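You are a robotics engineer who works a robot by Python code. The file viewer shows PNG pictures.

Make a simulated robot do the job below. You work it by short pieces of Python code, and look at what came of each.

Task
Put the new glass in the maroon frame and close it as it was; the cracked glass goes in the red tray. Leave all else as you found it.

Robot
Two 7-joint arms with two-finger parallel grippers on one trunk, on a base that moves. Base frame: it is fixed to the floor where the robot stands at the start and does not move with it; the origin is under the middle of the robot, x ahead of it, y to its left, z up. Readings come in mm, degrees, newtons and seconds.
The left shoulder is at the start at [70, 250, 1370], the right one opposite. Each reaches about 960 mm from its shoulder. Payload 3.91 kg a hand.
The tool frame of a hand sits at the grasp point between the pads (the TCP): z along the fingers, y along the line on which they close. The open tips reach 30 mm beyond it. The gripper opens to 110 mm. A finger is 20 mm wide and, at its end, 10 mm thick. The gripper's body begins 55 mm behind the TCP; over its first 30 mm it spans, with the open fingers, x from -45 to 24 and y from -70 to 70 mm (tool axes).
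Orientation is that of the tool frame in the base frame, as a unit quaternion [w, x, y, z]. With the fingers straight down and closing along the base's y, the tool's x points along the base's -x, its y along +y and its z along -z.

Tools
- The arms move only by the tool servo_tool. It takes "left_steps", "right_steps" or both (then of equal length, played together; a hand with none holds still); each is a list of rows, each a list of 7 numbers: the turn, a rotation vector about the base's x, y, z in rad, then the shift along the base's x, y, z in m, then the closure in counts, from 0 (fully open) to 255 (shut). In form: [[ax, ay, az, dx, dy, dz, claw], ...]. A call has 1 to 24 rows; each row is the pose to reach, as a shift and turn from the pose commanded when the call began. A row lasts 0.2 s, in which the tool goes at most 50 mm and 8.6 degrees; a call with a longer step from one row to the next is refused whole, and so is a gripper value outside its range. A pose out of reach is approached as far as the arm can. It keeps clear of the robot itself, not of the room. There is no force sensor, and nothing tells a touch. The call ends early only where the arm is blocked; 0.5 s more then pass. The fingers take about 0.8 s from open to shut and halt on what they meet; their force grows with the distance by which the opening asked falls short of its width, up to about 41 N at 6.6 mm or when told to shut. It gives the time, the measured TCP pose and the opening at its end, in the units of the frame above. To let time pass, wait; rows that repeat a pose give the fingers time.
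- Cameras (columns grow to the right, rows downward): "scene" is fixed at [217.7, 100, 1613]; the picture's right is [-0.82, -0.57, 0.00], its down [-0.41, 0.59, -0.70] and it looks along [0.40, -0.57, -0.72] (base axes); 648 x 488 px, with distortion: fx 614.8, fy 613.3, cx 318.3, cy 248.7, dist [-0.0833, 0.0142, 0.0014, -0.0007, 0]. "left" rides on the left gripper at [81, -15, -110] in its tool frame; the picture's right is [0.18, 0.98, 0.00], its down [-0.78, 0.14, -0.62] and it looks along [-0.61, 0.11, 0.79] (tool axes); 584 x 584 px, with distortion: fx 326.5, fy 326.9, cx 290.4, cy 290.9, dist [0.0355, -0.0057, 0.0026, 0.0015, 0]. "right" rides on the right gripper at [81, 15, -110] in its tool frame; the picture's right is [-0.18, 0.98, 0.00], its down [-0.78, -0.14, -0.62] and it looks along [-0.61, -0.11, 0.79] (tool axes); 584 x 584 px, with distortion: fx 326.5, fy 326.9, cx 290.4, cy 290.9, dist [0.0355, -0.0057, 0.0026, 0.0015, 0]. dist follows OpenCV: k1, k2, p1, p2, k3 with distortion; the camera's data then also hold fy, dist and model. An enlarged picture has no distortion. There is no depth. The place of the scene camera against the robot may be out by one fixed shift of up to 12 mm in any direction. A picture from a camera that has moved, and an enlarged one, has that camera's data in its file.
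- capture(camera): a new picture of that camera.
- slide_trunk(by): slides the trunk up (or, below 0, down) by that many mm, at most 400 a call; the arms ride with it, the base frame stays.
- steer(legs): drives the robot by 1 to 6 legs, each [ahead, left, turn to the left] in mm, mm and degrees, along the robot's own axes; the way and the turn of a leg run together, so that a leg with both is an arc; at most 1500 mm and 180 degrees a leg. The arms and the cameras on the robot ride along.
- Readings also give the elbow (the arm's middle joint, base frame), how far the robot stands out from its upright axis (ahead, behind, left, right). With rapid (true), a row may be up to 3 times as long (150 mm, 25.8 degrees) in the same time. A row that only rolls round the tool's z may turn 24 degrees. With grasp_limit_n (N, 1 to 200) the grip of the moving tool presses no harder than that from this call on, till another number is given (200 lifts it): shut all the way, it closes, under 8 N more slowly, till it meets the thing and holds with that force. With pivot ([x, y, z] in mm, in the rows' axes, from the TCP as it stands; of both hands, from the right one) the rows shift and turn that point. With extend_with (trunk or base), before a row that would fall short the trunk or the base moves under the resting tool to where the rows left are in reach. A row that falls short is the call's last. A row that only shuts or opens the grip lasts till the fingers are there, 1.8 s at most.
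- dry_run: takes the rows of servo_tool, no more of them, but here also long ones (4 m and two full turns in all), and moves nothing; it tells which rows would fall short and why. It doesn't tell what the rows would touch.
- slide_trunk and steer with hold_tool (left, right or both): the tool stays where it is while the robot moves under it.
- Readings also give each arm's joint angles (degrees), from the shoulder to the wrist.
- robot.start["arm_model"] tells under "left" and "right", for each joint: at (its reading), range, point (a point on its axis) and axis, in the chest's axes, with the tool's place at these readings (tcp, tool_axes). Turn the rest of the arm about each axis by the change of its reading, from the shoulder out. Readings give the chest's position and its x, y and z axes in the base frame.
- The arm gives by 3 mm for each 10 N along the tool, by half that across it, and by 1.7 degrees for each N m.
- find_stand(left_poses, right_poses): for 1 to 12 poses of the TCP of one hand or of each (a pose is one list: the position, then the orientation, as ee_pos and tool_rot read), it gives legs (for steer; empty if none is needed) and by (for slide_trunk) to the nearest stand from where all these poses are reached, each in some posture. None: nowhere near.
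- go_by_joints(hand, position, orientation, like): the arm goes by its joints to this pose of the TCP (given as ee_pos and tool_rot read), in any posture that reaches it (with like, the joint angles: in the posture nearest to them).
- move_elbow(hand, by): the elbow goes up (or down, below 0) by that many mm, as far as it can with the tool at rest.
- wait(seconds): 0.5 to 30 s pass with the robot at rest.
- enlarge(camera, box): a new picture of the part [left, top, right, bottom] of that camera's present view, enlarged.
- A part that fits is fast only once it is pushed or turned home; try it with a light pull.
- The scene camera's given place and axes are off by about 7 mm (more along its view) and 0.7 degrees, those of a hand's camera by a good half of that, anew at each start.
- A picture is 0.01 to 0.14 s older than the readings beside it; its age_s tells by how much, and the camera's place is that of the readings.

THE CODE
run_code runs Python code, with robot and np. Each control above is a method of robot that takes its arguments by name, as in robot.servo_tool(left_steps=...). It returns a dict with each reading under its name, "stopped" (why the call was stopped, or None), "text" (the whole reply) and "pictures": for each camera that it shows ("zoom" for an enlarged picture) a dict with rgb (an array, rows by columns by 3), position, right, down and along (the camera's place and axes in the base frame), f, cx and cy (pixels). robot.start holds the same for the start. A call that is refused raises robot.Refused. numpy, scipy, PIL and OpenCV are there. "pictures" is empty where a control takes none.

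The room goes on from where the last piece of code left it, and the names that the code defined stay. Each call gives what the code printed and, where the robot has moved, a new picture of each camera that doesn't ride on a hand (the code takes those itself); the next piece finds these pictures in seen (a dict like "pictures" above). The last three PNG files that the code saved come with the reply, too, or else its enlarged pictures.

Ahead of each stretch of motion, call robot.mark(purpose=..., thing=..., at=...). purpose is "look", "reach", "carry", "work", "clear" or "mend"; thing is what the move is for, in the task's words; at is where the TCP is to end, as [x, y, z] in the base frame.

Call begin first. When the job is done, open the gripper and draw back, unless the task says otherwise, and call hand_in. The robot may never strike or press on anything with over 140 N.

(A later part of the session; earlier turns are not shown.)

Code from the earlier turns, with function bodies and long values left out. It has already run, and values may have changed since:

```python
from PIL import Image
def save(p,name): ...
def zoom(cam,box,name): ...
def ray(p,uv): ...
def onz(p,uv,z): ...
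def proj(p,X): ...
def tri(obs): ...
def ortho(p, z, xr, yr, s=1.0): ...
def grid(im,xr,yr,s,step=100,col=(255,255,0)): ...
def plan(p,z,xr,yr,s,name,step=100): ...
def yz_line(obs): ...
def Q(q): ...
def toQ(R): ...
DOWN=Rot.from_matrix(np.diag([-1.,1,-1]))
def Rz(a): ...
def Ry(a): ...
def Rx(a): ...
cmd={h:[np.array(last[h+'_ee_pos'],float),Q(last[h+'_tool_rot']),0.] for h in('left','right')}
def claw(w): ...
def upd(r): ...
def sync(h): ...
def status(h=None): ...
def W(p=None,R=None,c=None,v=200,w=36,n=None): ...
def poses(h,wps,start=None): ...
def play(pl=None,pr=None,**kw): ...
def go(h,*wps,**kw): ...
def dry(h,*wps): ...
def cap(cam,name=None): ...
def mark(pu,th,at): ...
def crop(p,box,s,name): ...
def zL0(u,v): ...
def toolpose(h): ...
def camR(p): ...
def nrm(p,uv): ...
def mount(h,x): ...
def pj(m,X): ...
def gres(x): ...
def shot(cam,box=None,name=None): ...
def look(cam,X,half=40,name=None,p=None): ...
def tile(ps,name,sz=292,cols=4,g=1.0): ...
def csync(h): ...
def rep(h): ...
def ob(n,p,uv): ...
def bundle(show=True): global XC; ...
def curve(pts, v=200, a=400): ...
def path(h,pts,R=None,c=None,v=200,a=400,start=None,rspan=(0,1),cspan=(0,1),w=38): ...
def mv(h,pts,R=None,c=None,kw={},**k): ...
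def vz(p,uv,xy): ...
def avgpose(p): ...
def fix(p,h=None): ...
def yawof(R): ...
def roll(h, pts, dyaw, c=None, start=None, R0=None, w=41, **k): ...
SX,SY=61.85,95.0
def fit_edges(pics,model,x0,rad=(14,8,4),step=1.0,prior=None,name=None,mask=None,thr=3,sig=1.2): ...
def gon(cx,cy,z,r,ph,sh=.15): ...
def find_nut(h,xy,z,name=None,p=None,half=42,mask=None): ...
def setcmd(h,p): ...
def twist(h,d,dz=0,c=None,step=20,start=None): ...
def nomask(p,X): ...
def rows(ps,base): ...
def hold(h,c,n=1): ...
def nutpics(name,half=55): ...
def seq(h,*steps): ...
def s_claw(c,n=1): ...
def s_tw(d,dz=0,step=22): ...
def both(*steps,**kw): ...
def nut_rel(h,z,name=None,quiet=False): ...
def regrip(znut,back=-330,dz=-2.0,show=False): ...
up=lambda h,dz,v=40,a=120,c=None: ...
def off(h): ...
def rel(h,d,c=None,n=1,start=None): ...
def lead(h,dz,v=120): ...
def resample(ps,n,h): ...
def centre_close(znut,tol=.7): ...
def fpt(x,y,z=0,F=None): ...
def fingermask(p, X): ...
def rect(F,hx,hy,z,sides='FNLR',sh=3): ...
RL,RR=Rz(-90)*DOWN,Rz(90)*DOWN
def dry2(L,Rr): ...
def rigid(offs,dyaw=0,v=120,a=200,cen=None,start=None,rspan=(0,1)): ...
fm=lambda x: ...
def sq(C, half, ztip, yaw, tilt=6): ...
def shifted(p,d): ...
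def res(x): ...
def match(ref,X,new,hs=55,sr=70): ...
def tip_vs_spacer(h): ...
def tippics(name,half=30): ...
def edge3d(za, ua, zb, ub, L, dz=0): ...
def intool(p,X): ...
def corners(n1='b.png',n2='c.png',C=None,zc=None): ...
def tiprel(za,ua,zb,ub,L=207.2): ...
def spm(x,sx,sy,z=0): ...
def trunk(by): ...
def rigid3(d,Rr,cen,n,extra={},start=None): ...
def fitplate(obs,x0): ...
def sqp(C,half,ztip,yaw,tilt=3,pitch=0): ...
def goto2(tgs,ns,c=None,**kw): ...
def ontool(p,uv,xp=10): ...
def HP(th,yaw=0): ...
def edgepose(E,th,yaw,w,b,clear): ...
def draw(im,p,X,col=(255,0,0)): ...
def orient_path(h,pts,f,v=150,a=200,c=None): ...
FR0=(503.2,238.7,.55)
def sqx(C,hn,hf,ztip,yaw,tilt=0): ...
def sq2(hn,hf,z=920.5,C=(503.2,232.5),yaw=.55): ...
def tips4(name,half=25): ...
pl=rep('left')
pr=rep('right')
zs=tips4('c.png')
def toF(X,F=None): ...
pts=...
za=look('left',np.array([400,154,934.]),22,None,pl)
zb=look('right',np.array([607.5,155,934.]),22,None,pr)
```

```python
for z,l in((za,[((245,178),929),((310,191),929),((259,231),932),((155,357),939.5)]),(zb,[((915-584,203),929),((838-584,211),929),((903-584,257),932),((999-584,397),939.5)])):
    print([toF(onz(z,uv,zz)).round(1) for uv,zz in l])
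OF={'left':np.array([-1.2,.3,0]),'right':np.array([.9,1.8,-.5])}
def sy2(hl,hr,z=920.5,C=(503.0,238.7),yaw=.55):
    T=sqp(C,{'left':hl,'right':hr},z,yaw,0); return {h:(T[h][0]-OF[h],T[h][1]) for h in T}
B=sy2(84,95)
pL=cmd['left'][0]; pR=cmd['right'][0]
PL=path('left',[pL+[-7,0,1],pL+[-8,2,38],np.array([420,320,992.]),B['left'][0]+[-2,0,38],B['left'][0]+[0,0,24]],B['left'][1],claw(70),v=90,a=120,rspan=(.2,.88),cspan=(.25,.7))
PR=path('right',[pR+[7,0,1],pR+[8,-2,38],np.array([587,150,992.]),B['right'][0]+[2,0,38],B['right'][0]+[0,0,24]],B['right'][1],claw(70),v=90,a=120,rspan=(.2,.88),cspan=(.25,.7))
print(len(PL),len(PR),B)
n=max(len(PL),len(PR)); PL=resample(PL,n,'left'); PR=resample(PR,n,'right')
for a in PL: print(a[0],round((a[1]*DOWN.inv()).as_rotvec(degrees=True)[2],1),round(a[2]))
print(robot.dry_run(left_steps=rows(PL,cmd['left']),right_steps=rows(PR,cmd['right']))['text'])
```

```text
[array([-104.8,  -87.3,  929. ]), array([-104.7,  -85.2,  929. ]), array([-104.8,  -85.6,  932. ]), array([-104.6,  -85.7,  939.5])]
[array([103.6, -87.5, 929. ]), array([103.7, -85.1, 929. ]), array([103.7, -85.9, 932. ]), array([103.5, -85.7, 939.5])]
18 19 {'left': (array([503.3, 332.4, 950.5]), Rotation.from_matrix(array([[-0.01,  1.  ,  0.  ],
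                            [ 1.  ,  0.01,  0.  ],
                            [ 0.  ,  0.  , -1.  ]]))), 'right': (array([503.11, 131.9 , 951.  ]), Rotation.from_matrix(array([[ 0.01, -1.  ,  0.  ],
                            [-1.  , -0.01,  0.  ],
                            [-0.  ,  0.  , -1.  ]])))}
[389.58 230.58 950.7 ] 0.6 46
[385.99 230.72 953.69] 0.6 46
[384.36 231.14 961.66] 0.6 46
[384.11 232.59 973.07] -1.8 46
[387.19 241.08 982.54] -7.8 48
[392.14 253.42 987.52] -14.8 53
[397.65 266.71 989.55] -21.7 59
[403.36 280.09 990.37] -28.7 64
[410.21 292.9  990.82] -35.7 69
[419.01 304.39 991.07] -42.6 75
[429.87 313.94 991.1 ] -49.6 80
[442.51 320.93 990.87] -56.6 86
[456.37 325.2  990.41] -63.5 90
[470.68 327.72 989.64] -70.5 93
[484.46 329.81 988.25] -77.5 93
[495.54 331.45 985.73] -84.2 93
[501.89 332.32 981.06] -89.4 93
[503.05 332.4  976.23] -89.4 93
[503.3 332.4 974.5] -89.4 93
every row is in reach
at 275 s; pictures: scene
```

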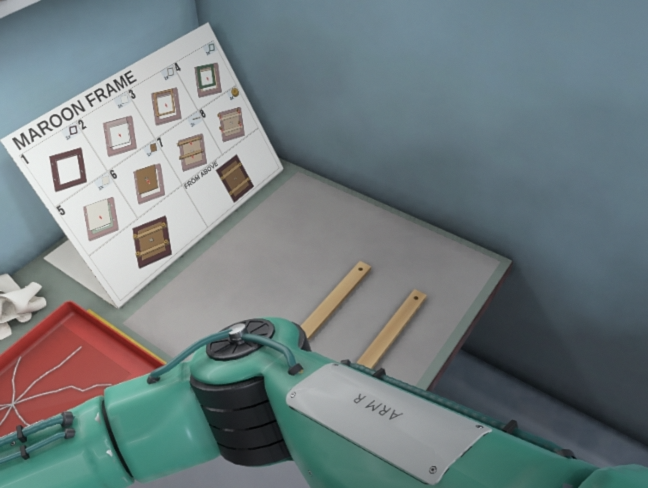

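```python
mark('reach','new glass, spacer, mat, print and backing',B['left'][0])
sL=[pL+[-3,0,0],cmd['left'][1],cmd['left'][2]]; sR=[pR+[3,0,0],cmd['right'][1],cmd['right'][2]]
PL=[tuple(sL)]+path('left',[pL+[-7,0,2],pL+[-8,2,38],np.array([420,320,992.]),B['left'][0]+[-2,0,40],B['left'][0]],B['left'][1],claw(70),v=90,a=120,rspan=(.17,.76),cspan=(.25,.6),start=sL)
PR=[tuple(sR)]+path('right',[pR+[7,0,2],pR+[8,-2,38],np.array([587,150,992.]),B['right'][0]+[2,0,40],B['right'][0]],B['right'][1],claw(70),v=90,a=120,rspan=(.17,.76),cspan=(.25,.6),start=sR)
n=max(len(PL),len(PR)); PL=resample(PL,n,'left'); PR=resample(PR,n,'right')
for a,b in list(zip(PL,PR))[-8:]: print(a[0],round((a[1]*DOWN.inv()).as_rotvec(degrees=True)[2],1),b[0],round((b[1]*DOWN.inv()).as_rotvec(degrees=True)[2],1))
play(PL,PR)
Cq=sy2(81,81)
mark('work','new glass, spacer, mat, print and backing',Cq['right'][0])
goto2([Cq],[6])
pl=rep('left'); pr=rep('right')
zs=tips4('c.png')
Image.fromarray(np.clip(pl['rgb']*1.3,0,255).astype('uint8')).save('a.png')
Image.fromarray(np.clip(pr['rgb']*1.3,0,255).astype('uint8')).save('b.png')
```

```text
[469.31 327.52 990.69] -77.4 [535.65 138.66 991.01] 102.5
[482.22 329.47 988.53] -84.3 [523.18 135.92 989.05] 95.5
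[493.8 331.2 983.3] -89.4 [511.64 133.43 984.06] 90.5
[501.07 332.23 973.69] -89.4 [505.16 132.11 973.75] 90.5
[502.64 332.4  963.67] -89.4 [503.75 131.9  963.87] 90.5
[503.  332.4 956.4] -89.4 [503.39 131.9  956.72] 90.5
[503.22 332.4  952.01] -89.4 [503.18 131.9  952.43] 90.5
[503.3 332.4 950.5] -89.4 [503.11 131.9  951.  ] 90.5
left cam [503.15 328.64 949.83] cam-cmd [-0.17 -0.76 -0.67] read-cmd [-1.03 -0.3  -0.9 ] rot [-0.15  0.59 -0.03] w 70.2 j [61.7, 29.5, -89.7, 102.2, 63.3, -82.1, -15.0] t 281.2
right cam [503.74 146.71 951.09] cam-cmd [0.77 0.81 0.09] read-cmd [-0.37  1.3   0.4 ] rot [-0.05 -0.18 -0.15] w 69.8 j [44.8, 29.1, -68.1, 103.7, 51.5, -95.2, -25.5] t 281.2
at 281 s; pictures: scene, c.png, a.png, b.png
```

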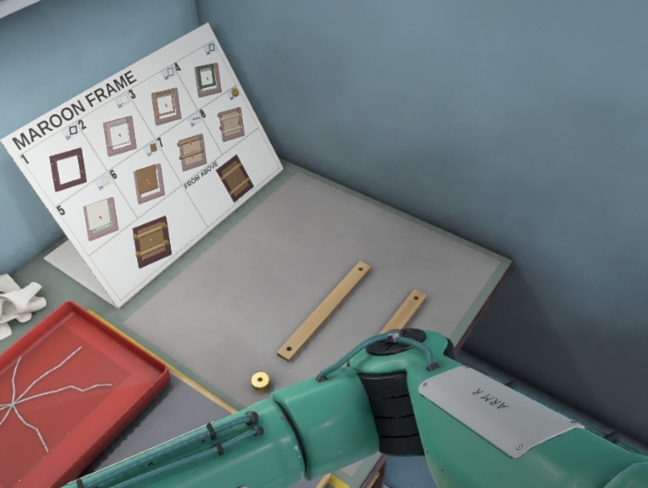

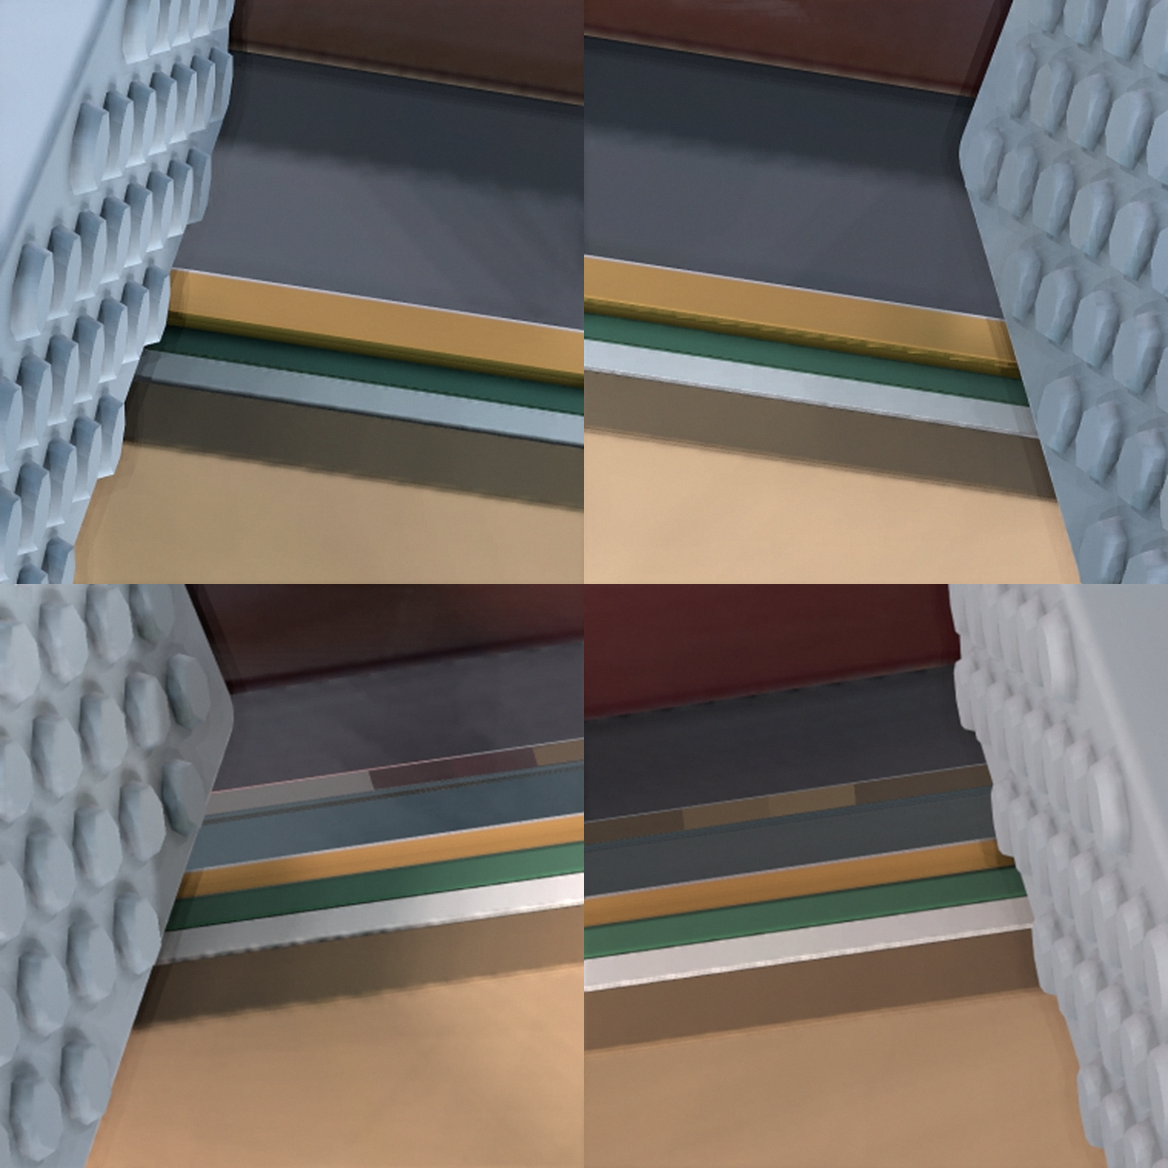

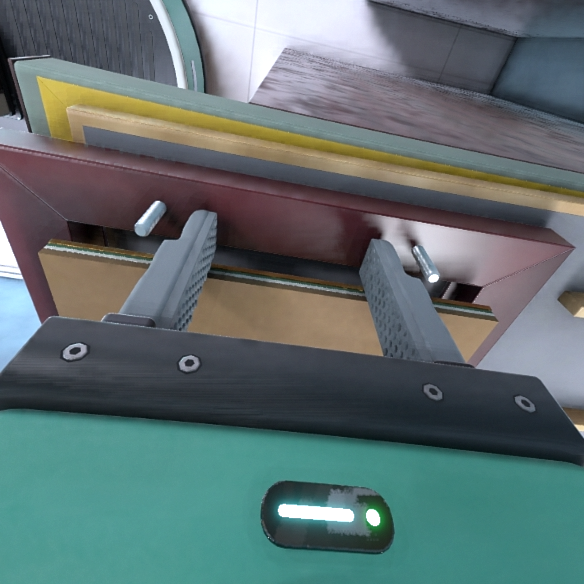

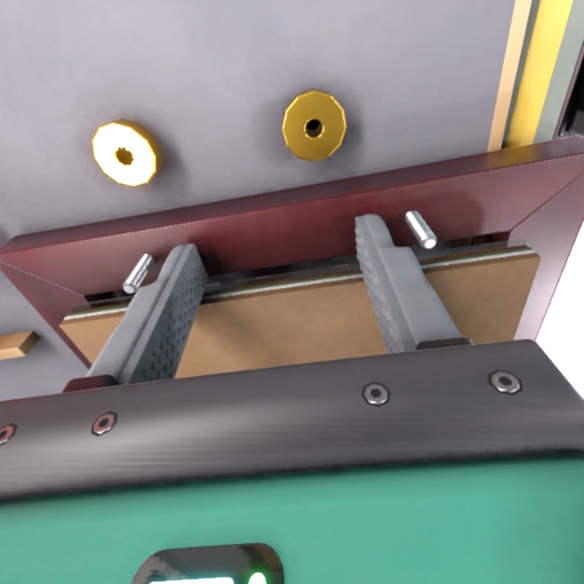

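```python
mark('work','new glass, spacer, mat, print and backing',cmd['right'][0]+[0,3.8,0])
play(rel('left',[0,-1.5,0],n=4),rel('right',[0,3.8,0],n=4))
pl=rep('left'); pr=rep('right')
zt=tips4('a.png')
def corn4(F,z0,n1='b.png',n2='c.png',half=26,g=1.9):
    zs=[]
    for h,cs in(('left',[(-1,1),(1,1)]),('right',[(1,-1),(-1,-1)])):
        p=shot(h)
        for sx,sy in cs: zs.append(look(h,fpt(sx*103.6,sy*78.6,z0,F),half,None,p))
    tile(zs[:2],n1,584,2,g);tile(zs[2:],n2,584,2,g); return zs
zc=corn4(FR0,928)
```

```text
left cam [503.13 328.45 950.77] cam-cmd [-0.2   0.55  0.27] read-cmd [-0.63  1.3   0.4 ] rot [-0.15  0.52 -0.02] w 70.2 j [61.7, 29.6, -89.7, 102.3, 63.3, -82.2, -14.9] t 282.2
right cam [503.65 150.89 950.05] cam-cmd [ 0.67  1.19 -0.95] read-cmd [-0.47  1.2  -0.7 ] rot [-0.23 -0.08 -0.08] w 69.8 j [44.9, 28.5, -68.3, 103.2, 51.4, -95.3, -25.3] t 282.2
at 282 s; pictures: scene, a.png, b.png, c.png
```

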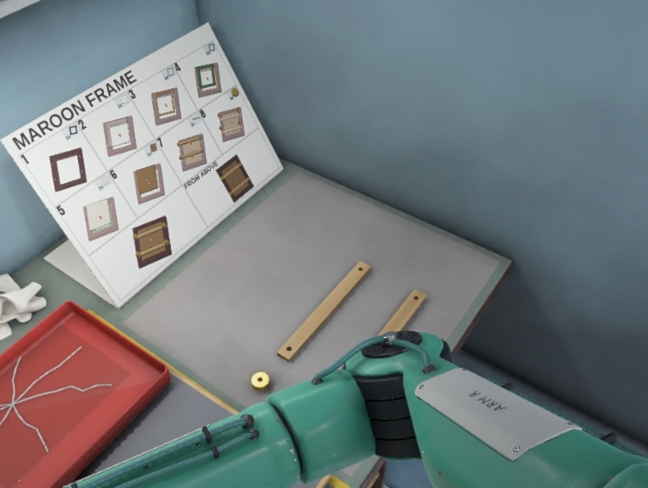

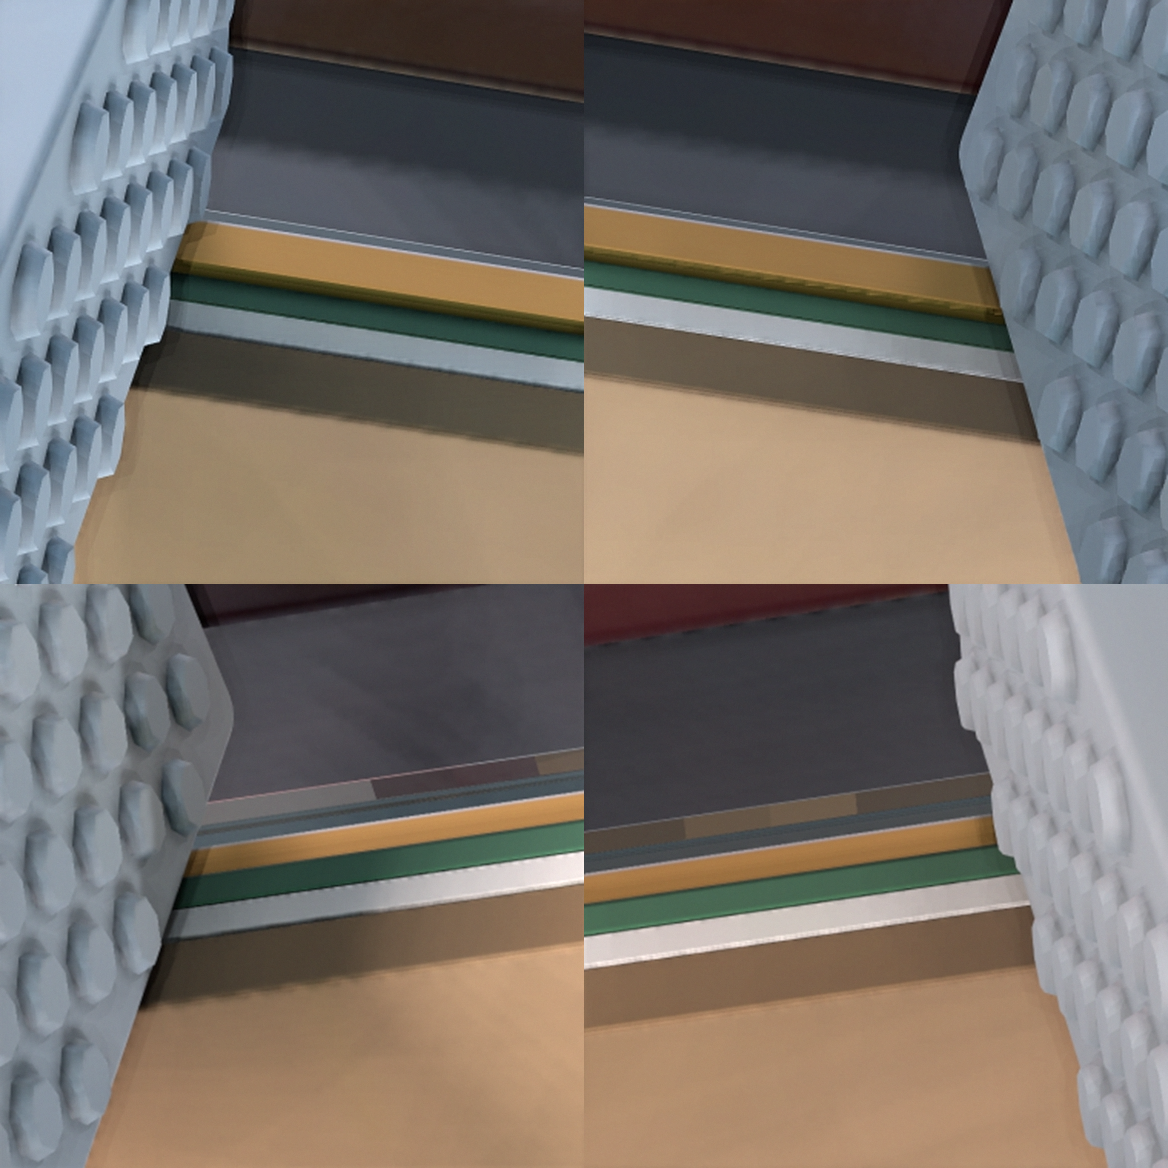

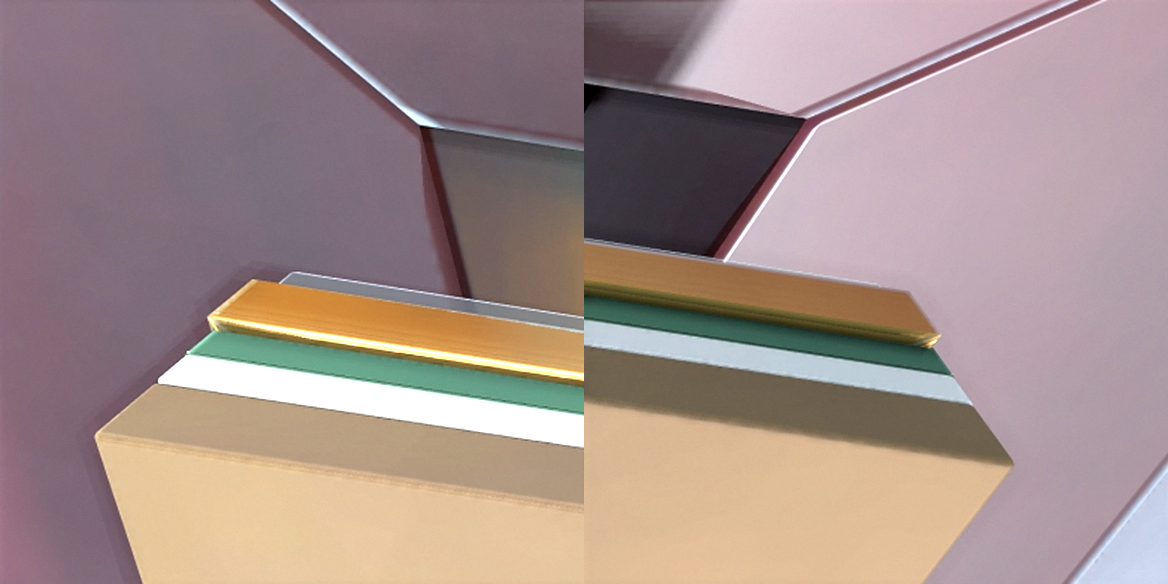

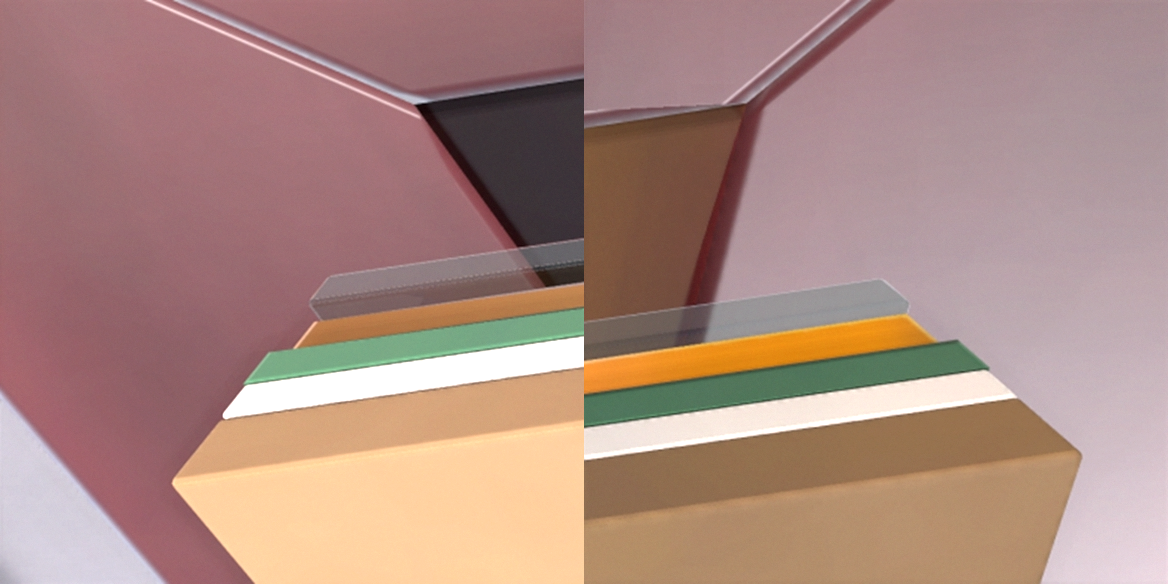

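```python
M=[[(421,126),(292,272),(253,280),(95,436)],[(806-584,119),None,(908-584,291),(1013-584,464)],[(414,104),(330,276),(316,322),(173,483)],[(747-584,103),(882-584,279),(906-584,314),(1081-584,455)]]
for z,m in zip(zc,M):
    print([toF(onz(z,uv,zz))[:2].round(2) if uv else None for uv,zz in zip(m,(916,927,929,939.5))])
```

```text
[array([-104.64,   80.06]), array([-104.01,   79.24]), array([-104.21,   79.94]), array([-104.19,   79.14])]
[array([105.13,  79.87]), None, array([103.8 ,  79.84]), array([103.82,  79.  ])]
[array([103.97, -79.91]), array([102.56, -78.74]), array([102.63, -77.85]), array([102.62, -78.34])]
[array([-104.41,  -80.23]), array([-103.95,  -78.6 ]), array([-103.8 ,  -78.28]), array([-103.75,  -78.72])]
at 282 s; pictures: none, as the robot has not moved
```

```python
mark('work','spacer',cmd['left'][0]+[0,-1.4,0])
play(rel('left',[0,-1.4,0],n=3),None)
pl=rep('left'); pr=rep('right')
zc=corn4(FR0,928)
```

```text
left cam [503.28 327.77 950.08] cam-cmd [-0.05  1.27 -0.42] read-cmd [-0.33  2.2   0.1 ] rot [-0.19  0.55 -0.07] w 70.3 j [61.7, 29.4, -89.7, 102.1, 63.3, -82.2, -14.9] t 283.0
right cam [503.64 151.05 950.06] cam-cmd [ 0.66  1.35 -0.94] read-cmd [-0.47  1.4  -0.7 ] rot [-0.23 -0.08 -0.07] w 69.8 j [44.9, 28.5, -68.3, 103.2, 51.4, -95.3, -25.3] t 283.0
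at 283 s; pictures: scene, b.png, c.png
```

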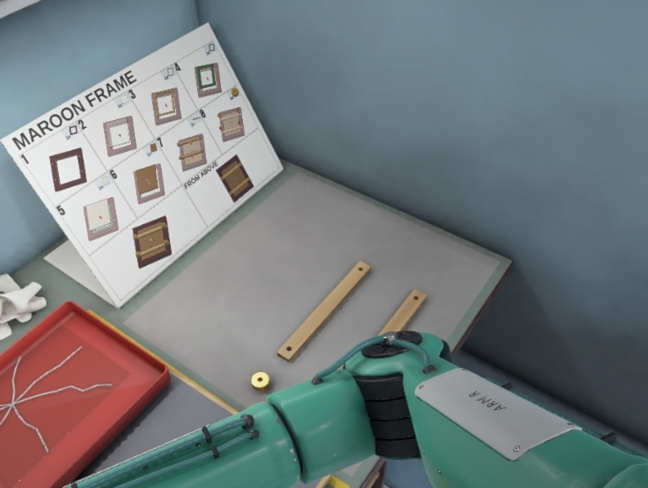

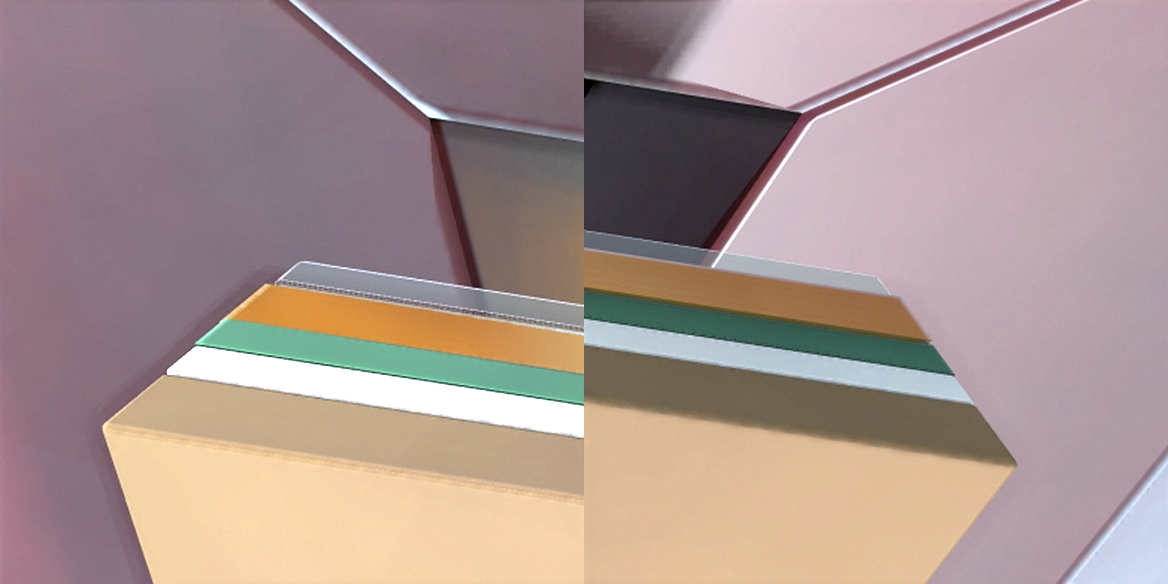

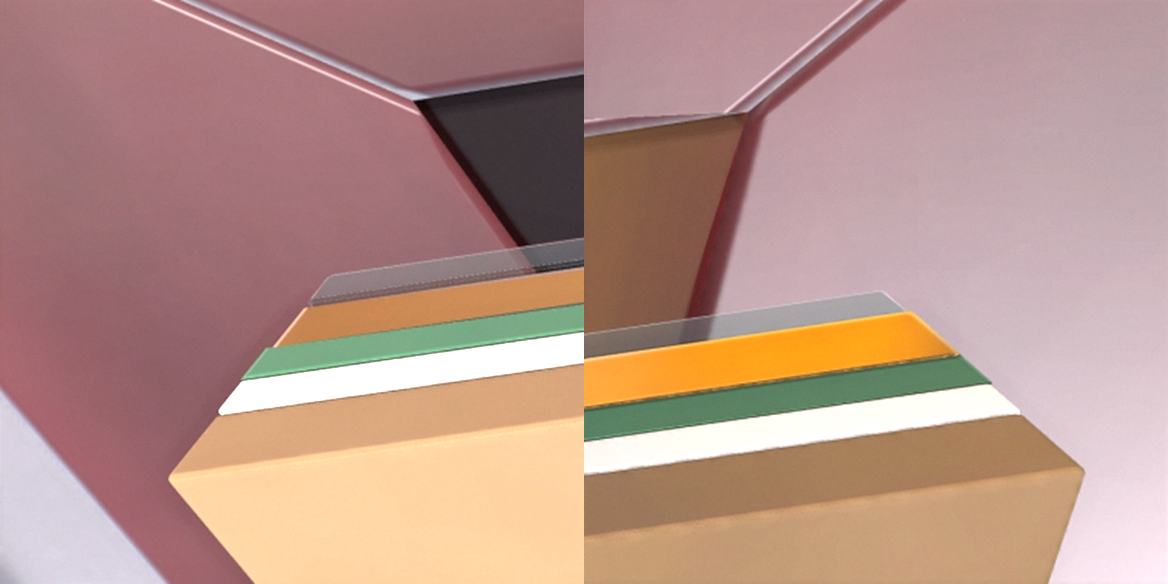

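```python
M=[[(430,119),(300,261),(267,284),(103,427)],[(802-584,114),(878-584,277),(902-584,297),(1017-584,464)],[(415,100),(330,275),(307,308),(169,478)],[(749-584,113),(885-584,291),(913-584,312),(1085-584,472)]]
for z,m,(sx,sy) in zip(zc,M,[(-1,1),(1,1),(1,-1),(-1,-1)]):
    X=[toF(onz(z,uv,zz))[:2] for uv,zz in zip(m,(916,927,929,939.5))]
    print(X[0].round(2),[((X[0]-x)*[sx,sy]).round(2) for x in X[1:]])
s1=look('left',fpt(-SX,SY,928,FR0),30,None,pl); s2=look('right',fpt(SX,-SY,928,FR0),30,None,pr)
tile([s1,s2],'a.png',584,2,1.2)
print(proj(s1,[fpt(-SX,SY,939.4,FR0),fpt(-SX,SY,916,FR0)]),proj(s2,[fpt(SX,-SY,939.4,FR0),fpt(SX,-SY,916,FR0)]))
```

```text
[-104.54   80.08] [array([0.7, 0.6]), array([0.58, 0.55]), array([0.59, 0.75])]
[104.83  79.86] [array([1.01, 1.07]), array([1.14, 0.58]), array([0.97, 0.97])]
[103.8  -79.91] [array([1.27, 1.31]), array([1.24, 1.47]), array([1.19, 1.49])]
[-104.48  -80.15] [array([0.41, 1.72]), array([0.57, 1.45]), array([0.53, 1.82])]
[[198.72 420.25]
 [384.23 184.02]] [[195.55 442.36]
 [389.74 156.44]]
at 283 s; pictures: a.png
```

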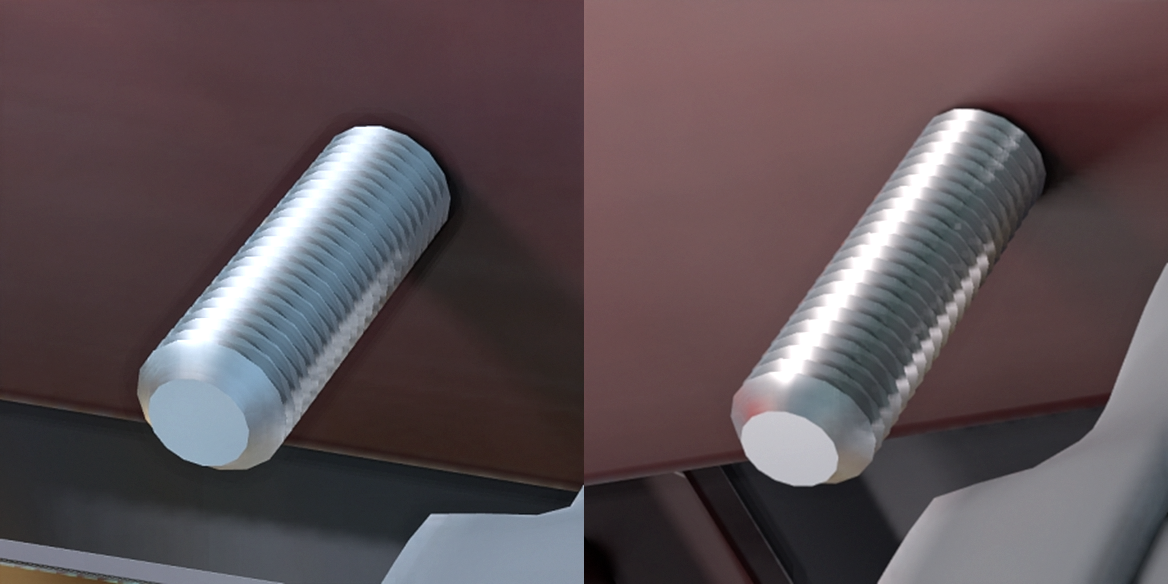

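```python
OF={'left':np.array([-.3,.2,0]),'right':np.array([.7,1.0,-.5])}
P={}
for h,s,R in(('left',1,RL),('right',-1,RR)):
    R=Rz(.55)*R; p0=cmd[h][0]
    f=lambda x,y,z=950.2: fpt(-s*x,s*y,z,FR0)-OF[h]
    st=[p0+[0,s*3.5,0],cmd[h][1],cmd[h][2]]
    P[h]=[tuple(st)]+path(h,[f(0,115),f(SX,115),f(SX,98)],R,claw(22),v=55,a=110,start=st,cspan=(.08,.45))
n=max(map(len,P.values())); P={h:resample(P[h],n,h) for h in P}
for a in P['left']: print(toF(a[0]),round(110*(1-a[2]/255)))
mark('reach','maroon frame',P['left'][-1][0])
play(P['left'],P['right'])
pl=rep('left'); pr=rep('right')
s1=look('left',fpt(-SX,SY,930,FR0),40,None,pl); s2=look('right',fpt(SX,-SY,930,FR0),40,None,pr)
tile([s1,s2],'a.png',584,2,1.2)
print(proj(s1,[fpt(-SX,SY,939.4,FR0)]),proj(s2,[fpt(SX,-SY,939.4,FR0)]))
```

```text
[  1.    91.29 950.5 ] 70
[  0.94  93.37 950.47] 69
[  0.75  99.59 950.39] 57
[ -2.38 108.86 950.28] 45
[-11.97 113.2  950.22] 33
[-22.56 114.57 950.2 ] 22
[-33.24 114.8  950.2 ] 22
[-43.91 114.29 950.2 ] 22
[-54.43 112.51 950.2 ] 22
[-61.25 106.06 950.2 ] 22
[-61.55  99.87 950.2 ] 22
[-61.55  97.8  950.2 ] 22
left cam [440.22 335.22 950.06] cam-cmd [-0.5  -0.68 -0.14] read-cmd [-1.31 -1.1  -0.1 ] rot [-0.04  0.71  0.04] w 21.6 j [59.8, 32.8, -91.8, 112.6, 60.0, -83.5, -7.5] t 285.9
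right cam [565.86 142.05 950.26] cam-cmd [ 0.57  1.75 -0.44] read-cmd [ 0.51  1.7  -0.6 ] rot [-0.02  0.06  0.01] w 21.4 j [48.6, 26.0, -66.7, 92.7, 53.5, -93.3, -32.7] t 285.9
[[295.54 377.07]] [[293.73 387.67]]
at 286 s; pictures: scene, a.png
```

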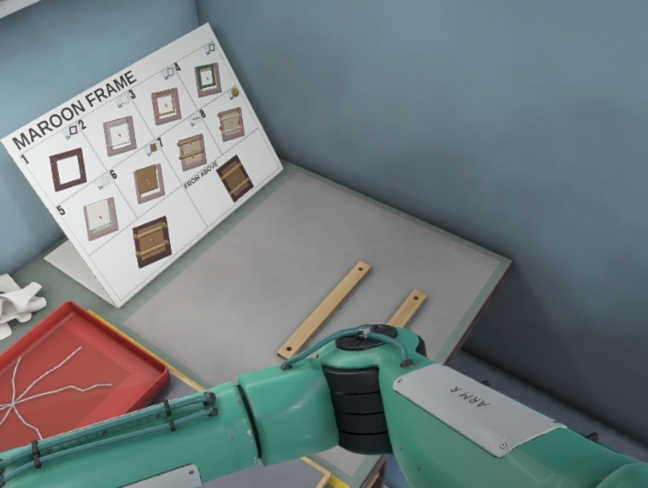

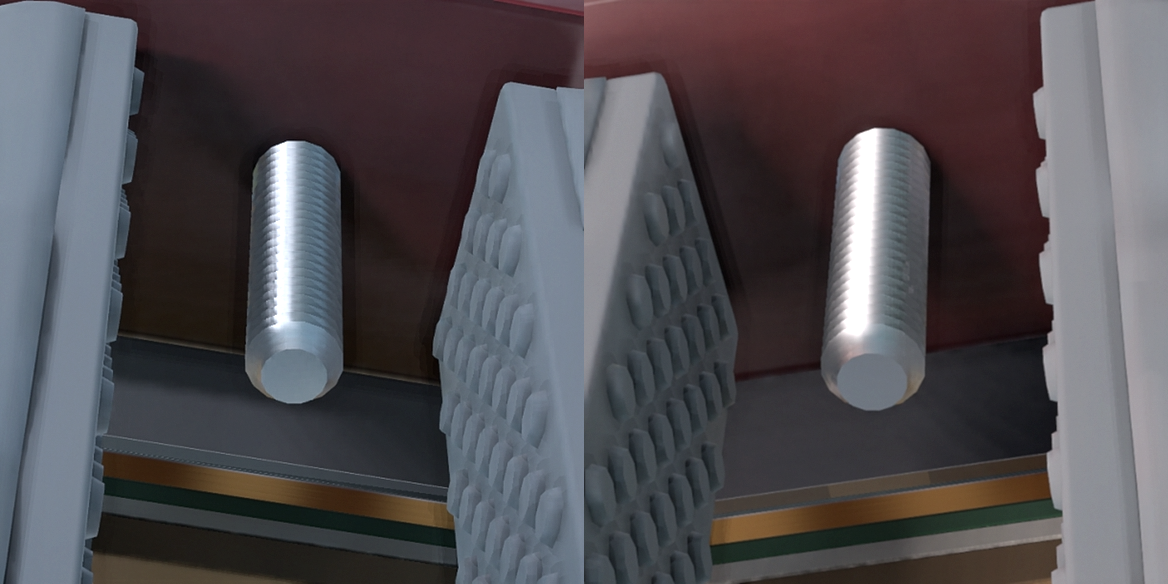

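```python
for z,uv in((s1,(294,376)),(s2,(288,383))):
    X=onz(z,uv,939.4); print(X,intool(z,X),X-z['cp'])
zc=corn4(FR0,928)
```

```text
[440.34 333.16 939.4 ] [-2.05  0.23 10.66] [  0.12  -2.06 -10.66]
[566.22 143.92 939.4 ] [-1.88 -0.39 10.86] [  0.36   1.88 -10.86]
at 286 s; pictures: b.png, c.png
```

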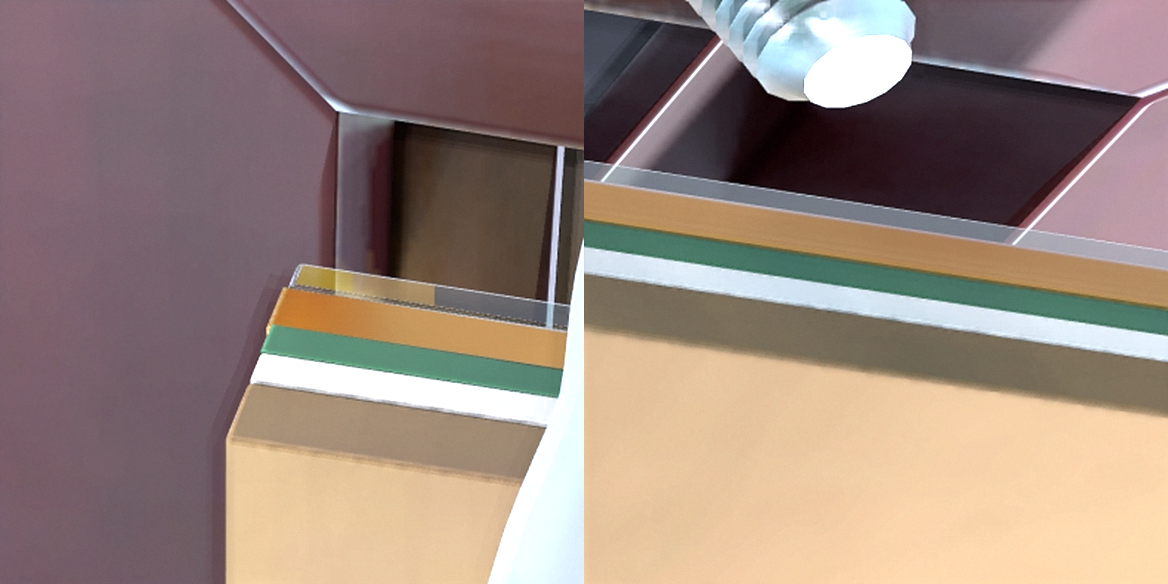

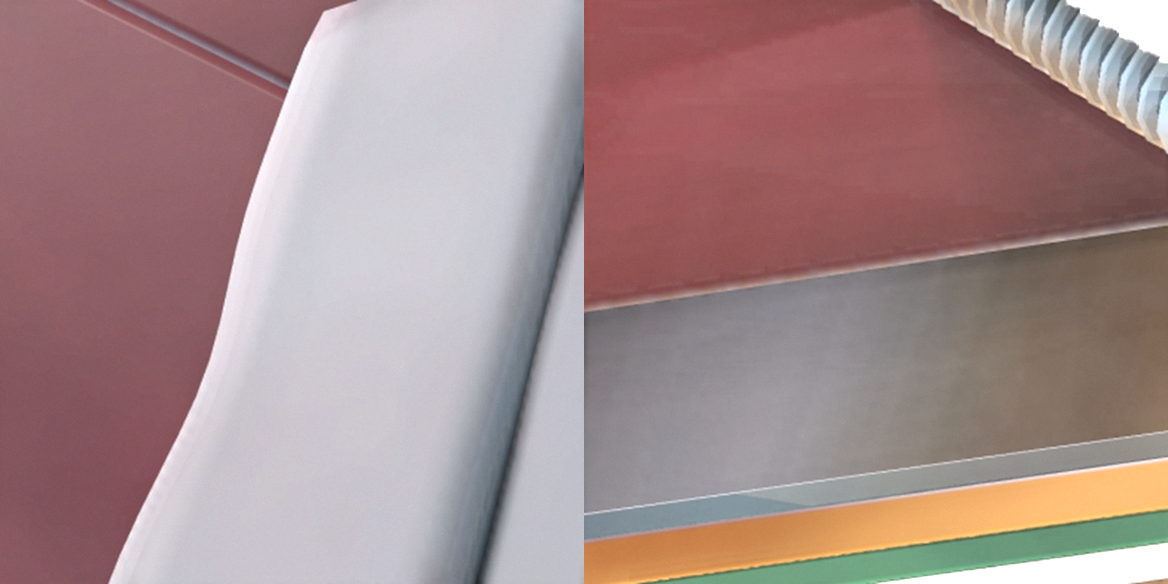

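```python
mark('work','maroon frame',cmd['left'][0]+[0,0,9])
both(s_claw(claw(10)),s_claw(255))
play(*rigid([[0,.4,9]],0,v=15,a=30))
pl=rep('left'); pr=rep('right')
def cor3(z0,name1='b.png',name2='c.png',F=FR0,g=1.9):
    pl=shot('left'); pr=shot('right')
    zs=[look('left',fpt(-103.6,78.6,z0,F),20,None,pl),look('left',fpt(103.6,78.6,z0,F),24,None,pl),look('right',fpt(103.6,-78.6,z0,F),20,None,pr),look('right',fpt(-103.6,-78.6,z0,F),24,None,pr)]
    tile(zs[:2],name1,584,2,g);tile(zs[2:],name2,584,2,g); return zs
zc=cor3(930)
Image.fromarray(np.clip(np.hstack([pl['rgb'],pr['rgb']])*1.3,0,255).astype('uint8')).save('a.png')
```

```text
left cam [440.83 336.61 958.08] cam-cmd [ 0.12  0.31 -1.12] read-cmd [ 0.19  1.3  -1.6 ] rot [-0.23  0.19 -0.08] w 5.0 j [60.3, 33.1, -91.4, 113.7, 60.0, -84.0, -7.1] t 288.3
right cam [566.95 142.42 957.06] cam-cmd [ 1.66  1.72 -2.64] read-cmd [ 1.31  1.5  -2.8 ] rot [-0.12  0.17 -0.07] w 4.8 j [49.1, 26.1, -66.4, 93.4, 54.0, -94.2, -32.4] t 288.3
at 288 s; pictures: scene, b.png, c.png, a.png
```

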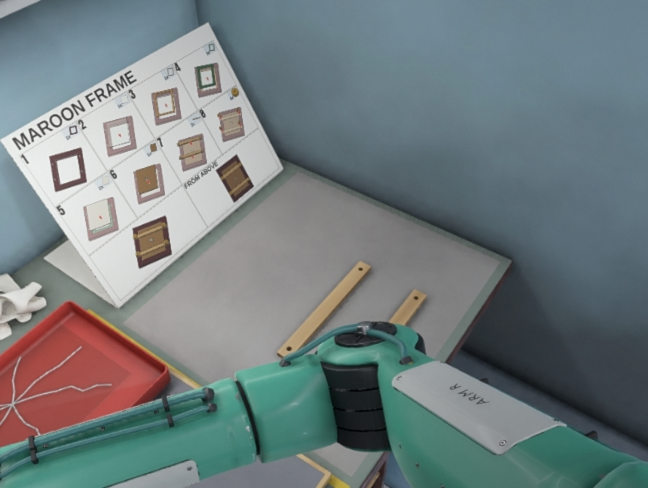

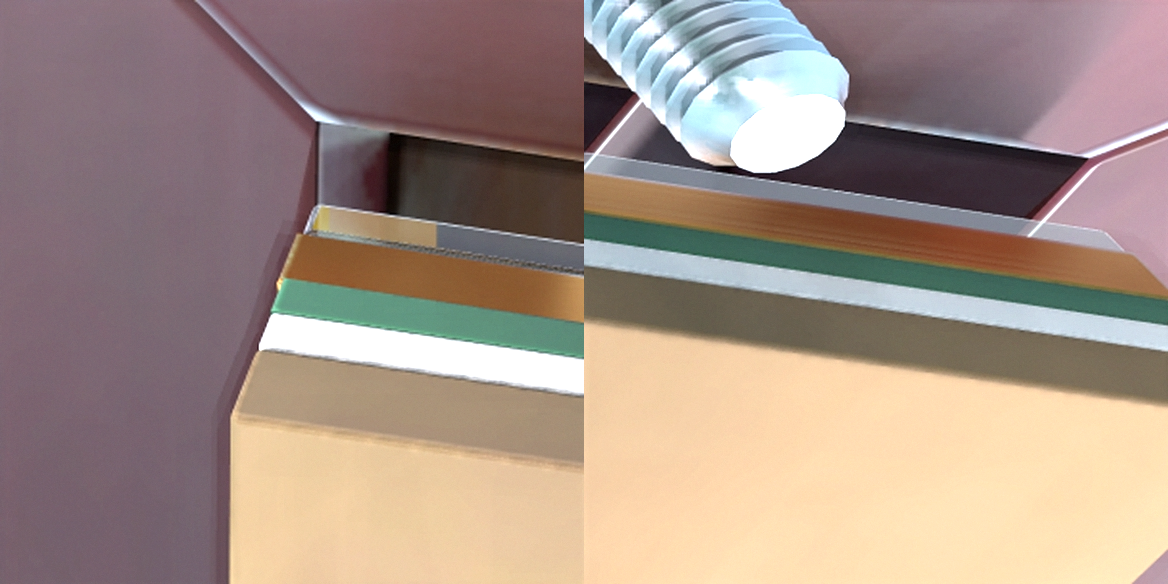

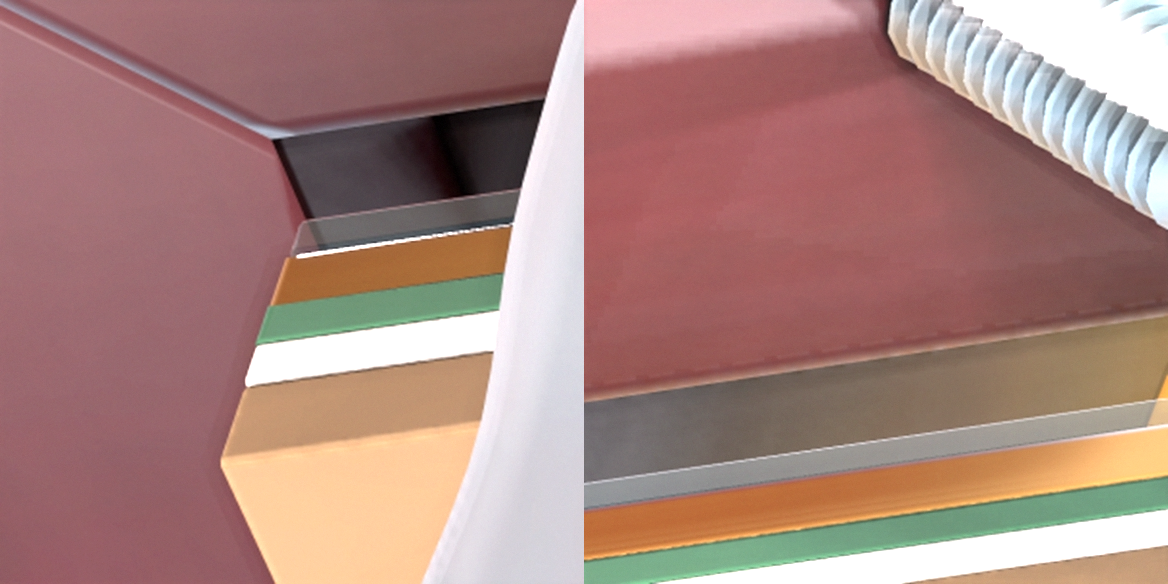

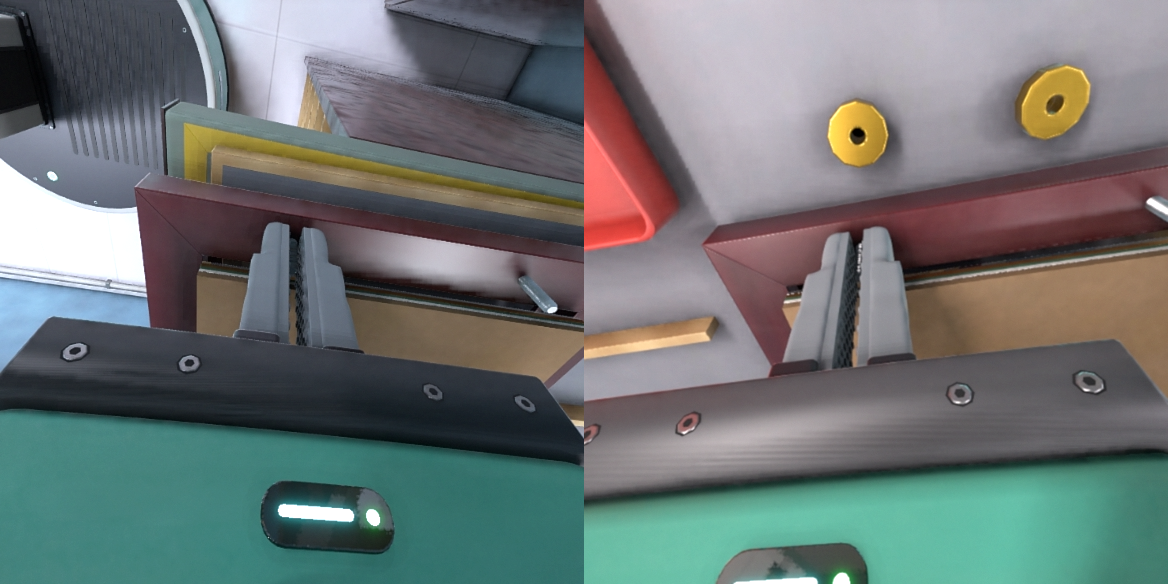

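```python
M=[[(317,122),(314,205),(232,413)],[(1088-584,158),(1104-584,230),None],[(272,139),(302,221),(220,460)]]
for z,m,(sx,sy),zr in zip(zc,M,[(-1,1),(1,1),(1,-1)],(924,923.5,922.8)):
    G=toF(onz(z,m[1],927))[:2]; Bk=toF(onz(z,m[2],939.5))[:2] if m[2] else None
    print('glass',G,'back',Bk)
    for dz in(-1,0,1):
        X=toF(onz(z,m[0],zr+dz))[:2]; print('   z',zr+dz,X,'gap',((X-G)*[sx,sy]).round(2))
# right long edge near the NR stud
z=zc[3]
for uv_r,uv_g in(((100,387),(100,469)),((500,324),(500,410))):
    print([toF(onz(z,uv_r,zz))[:2] for zz in(922.5,923.5)],toF(onz(z,uv_g,927))[:2])
# slip check: rim corner in the tool frame, before and now
print(intool(zc[0],onz(zc[0],M[0][0],924)),intool(zc[2],onz(zc[2],M[2][0],922.8)))
```

```text
glass [-103.82   80.15] back [-103.76   80.34]
   z 923 [-104.58   80.85] gap [0.76 0.7 ]
   z 924 [-104.37   81.53] gap [0.55 1.38]
   z 925 [-104.17   82.2 ] gap [0.35 2.05]
glass [103.2   79.78] back None
   z 922.5 [105.15  80.55] gap [1.95 0.77]
   z 923.5 [103.88  81.22] gap [0.67 1.44]
   z 924.5 [102.6   81.89] gap [-0.6   2.11]
glass [103.69 -79.38] back [103.75 -79.41]
   z 921.8 [105.91 -79.37] gap [ 2.22 -0.01]
   z 922.8 [105.45 -80.05] gap [1.76 0.67]
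   z 923.8 [104.98 -80.73] gap [1.3  1.36]
[array([-56.11, -79.68]), array([-55.36, -80.37])] [-53.69 -79.2 ]
[array([-69.88, -79.83]), array([-69.02, -80.51])] [-67.22 -79.2 ]
[-16.9  -42.81  34.29] [-16.96 -42.7   34.1 ]
at 288 s; pictures: none, as the robot has not moved
```

```python
mark('work','maroon frame',cmd['left'][0]+[-.5,-.3,16])
PL,PR=rigid([[-.55,-.3,2],[-.55,-.3,16]],0,v=9,a=20)
PR=[(p+[0,0,min(1,(i+1)/2)*1.2],R,c) for i,(p,R,c) in enumerate(PR)]
play(PL,PR)
pl=rep('left'); pr=rep('right')
zc=cor3(938)
Image.fromarray(np.clip(np.hstack([pl['rgb'],pr['rgb']])*1.3,0,255).astype('uint8')).save('a.png')
```

```text
left cam [440.67 335.52 974.07] cam-cmd [ 0.51 -0.49 -1.13] read-cmd [ 0.44  0.2  -1.5 ] rot [-0.22  0.21 -0.1 ] w 5.0 j [61.3, 33.3, -90.4, 115.1, 61.4, -85.5, -6.5] t 291.0
right cam [566.07 142.17 974.65] cam-cmd [ 1.33  1.77 -2.25] read-cmd [ 0.96  2.2  -2.8 ] rot [-0.22  0.07 -0.05] w 4.8 j [50.1, 26.5, -65.8, 95.0, 54.9, -96.1, -31.7] t 291.0
at 291 s; pictures: scene, b.png, c.png, a.png
```

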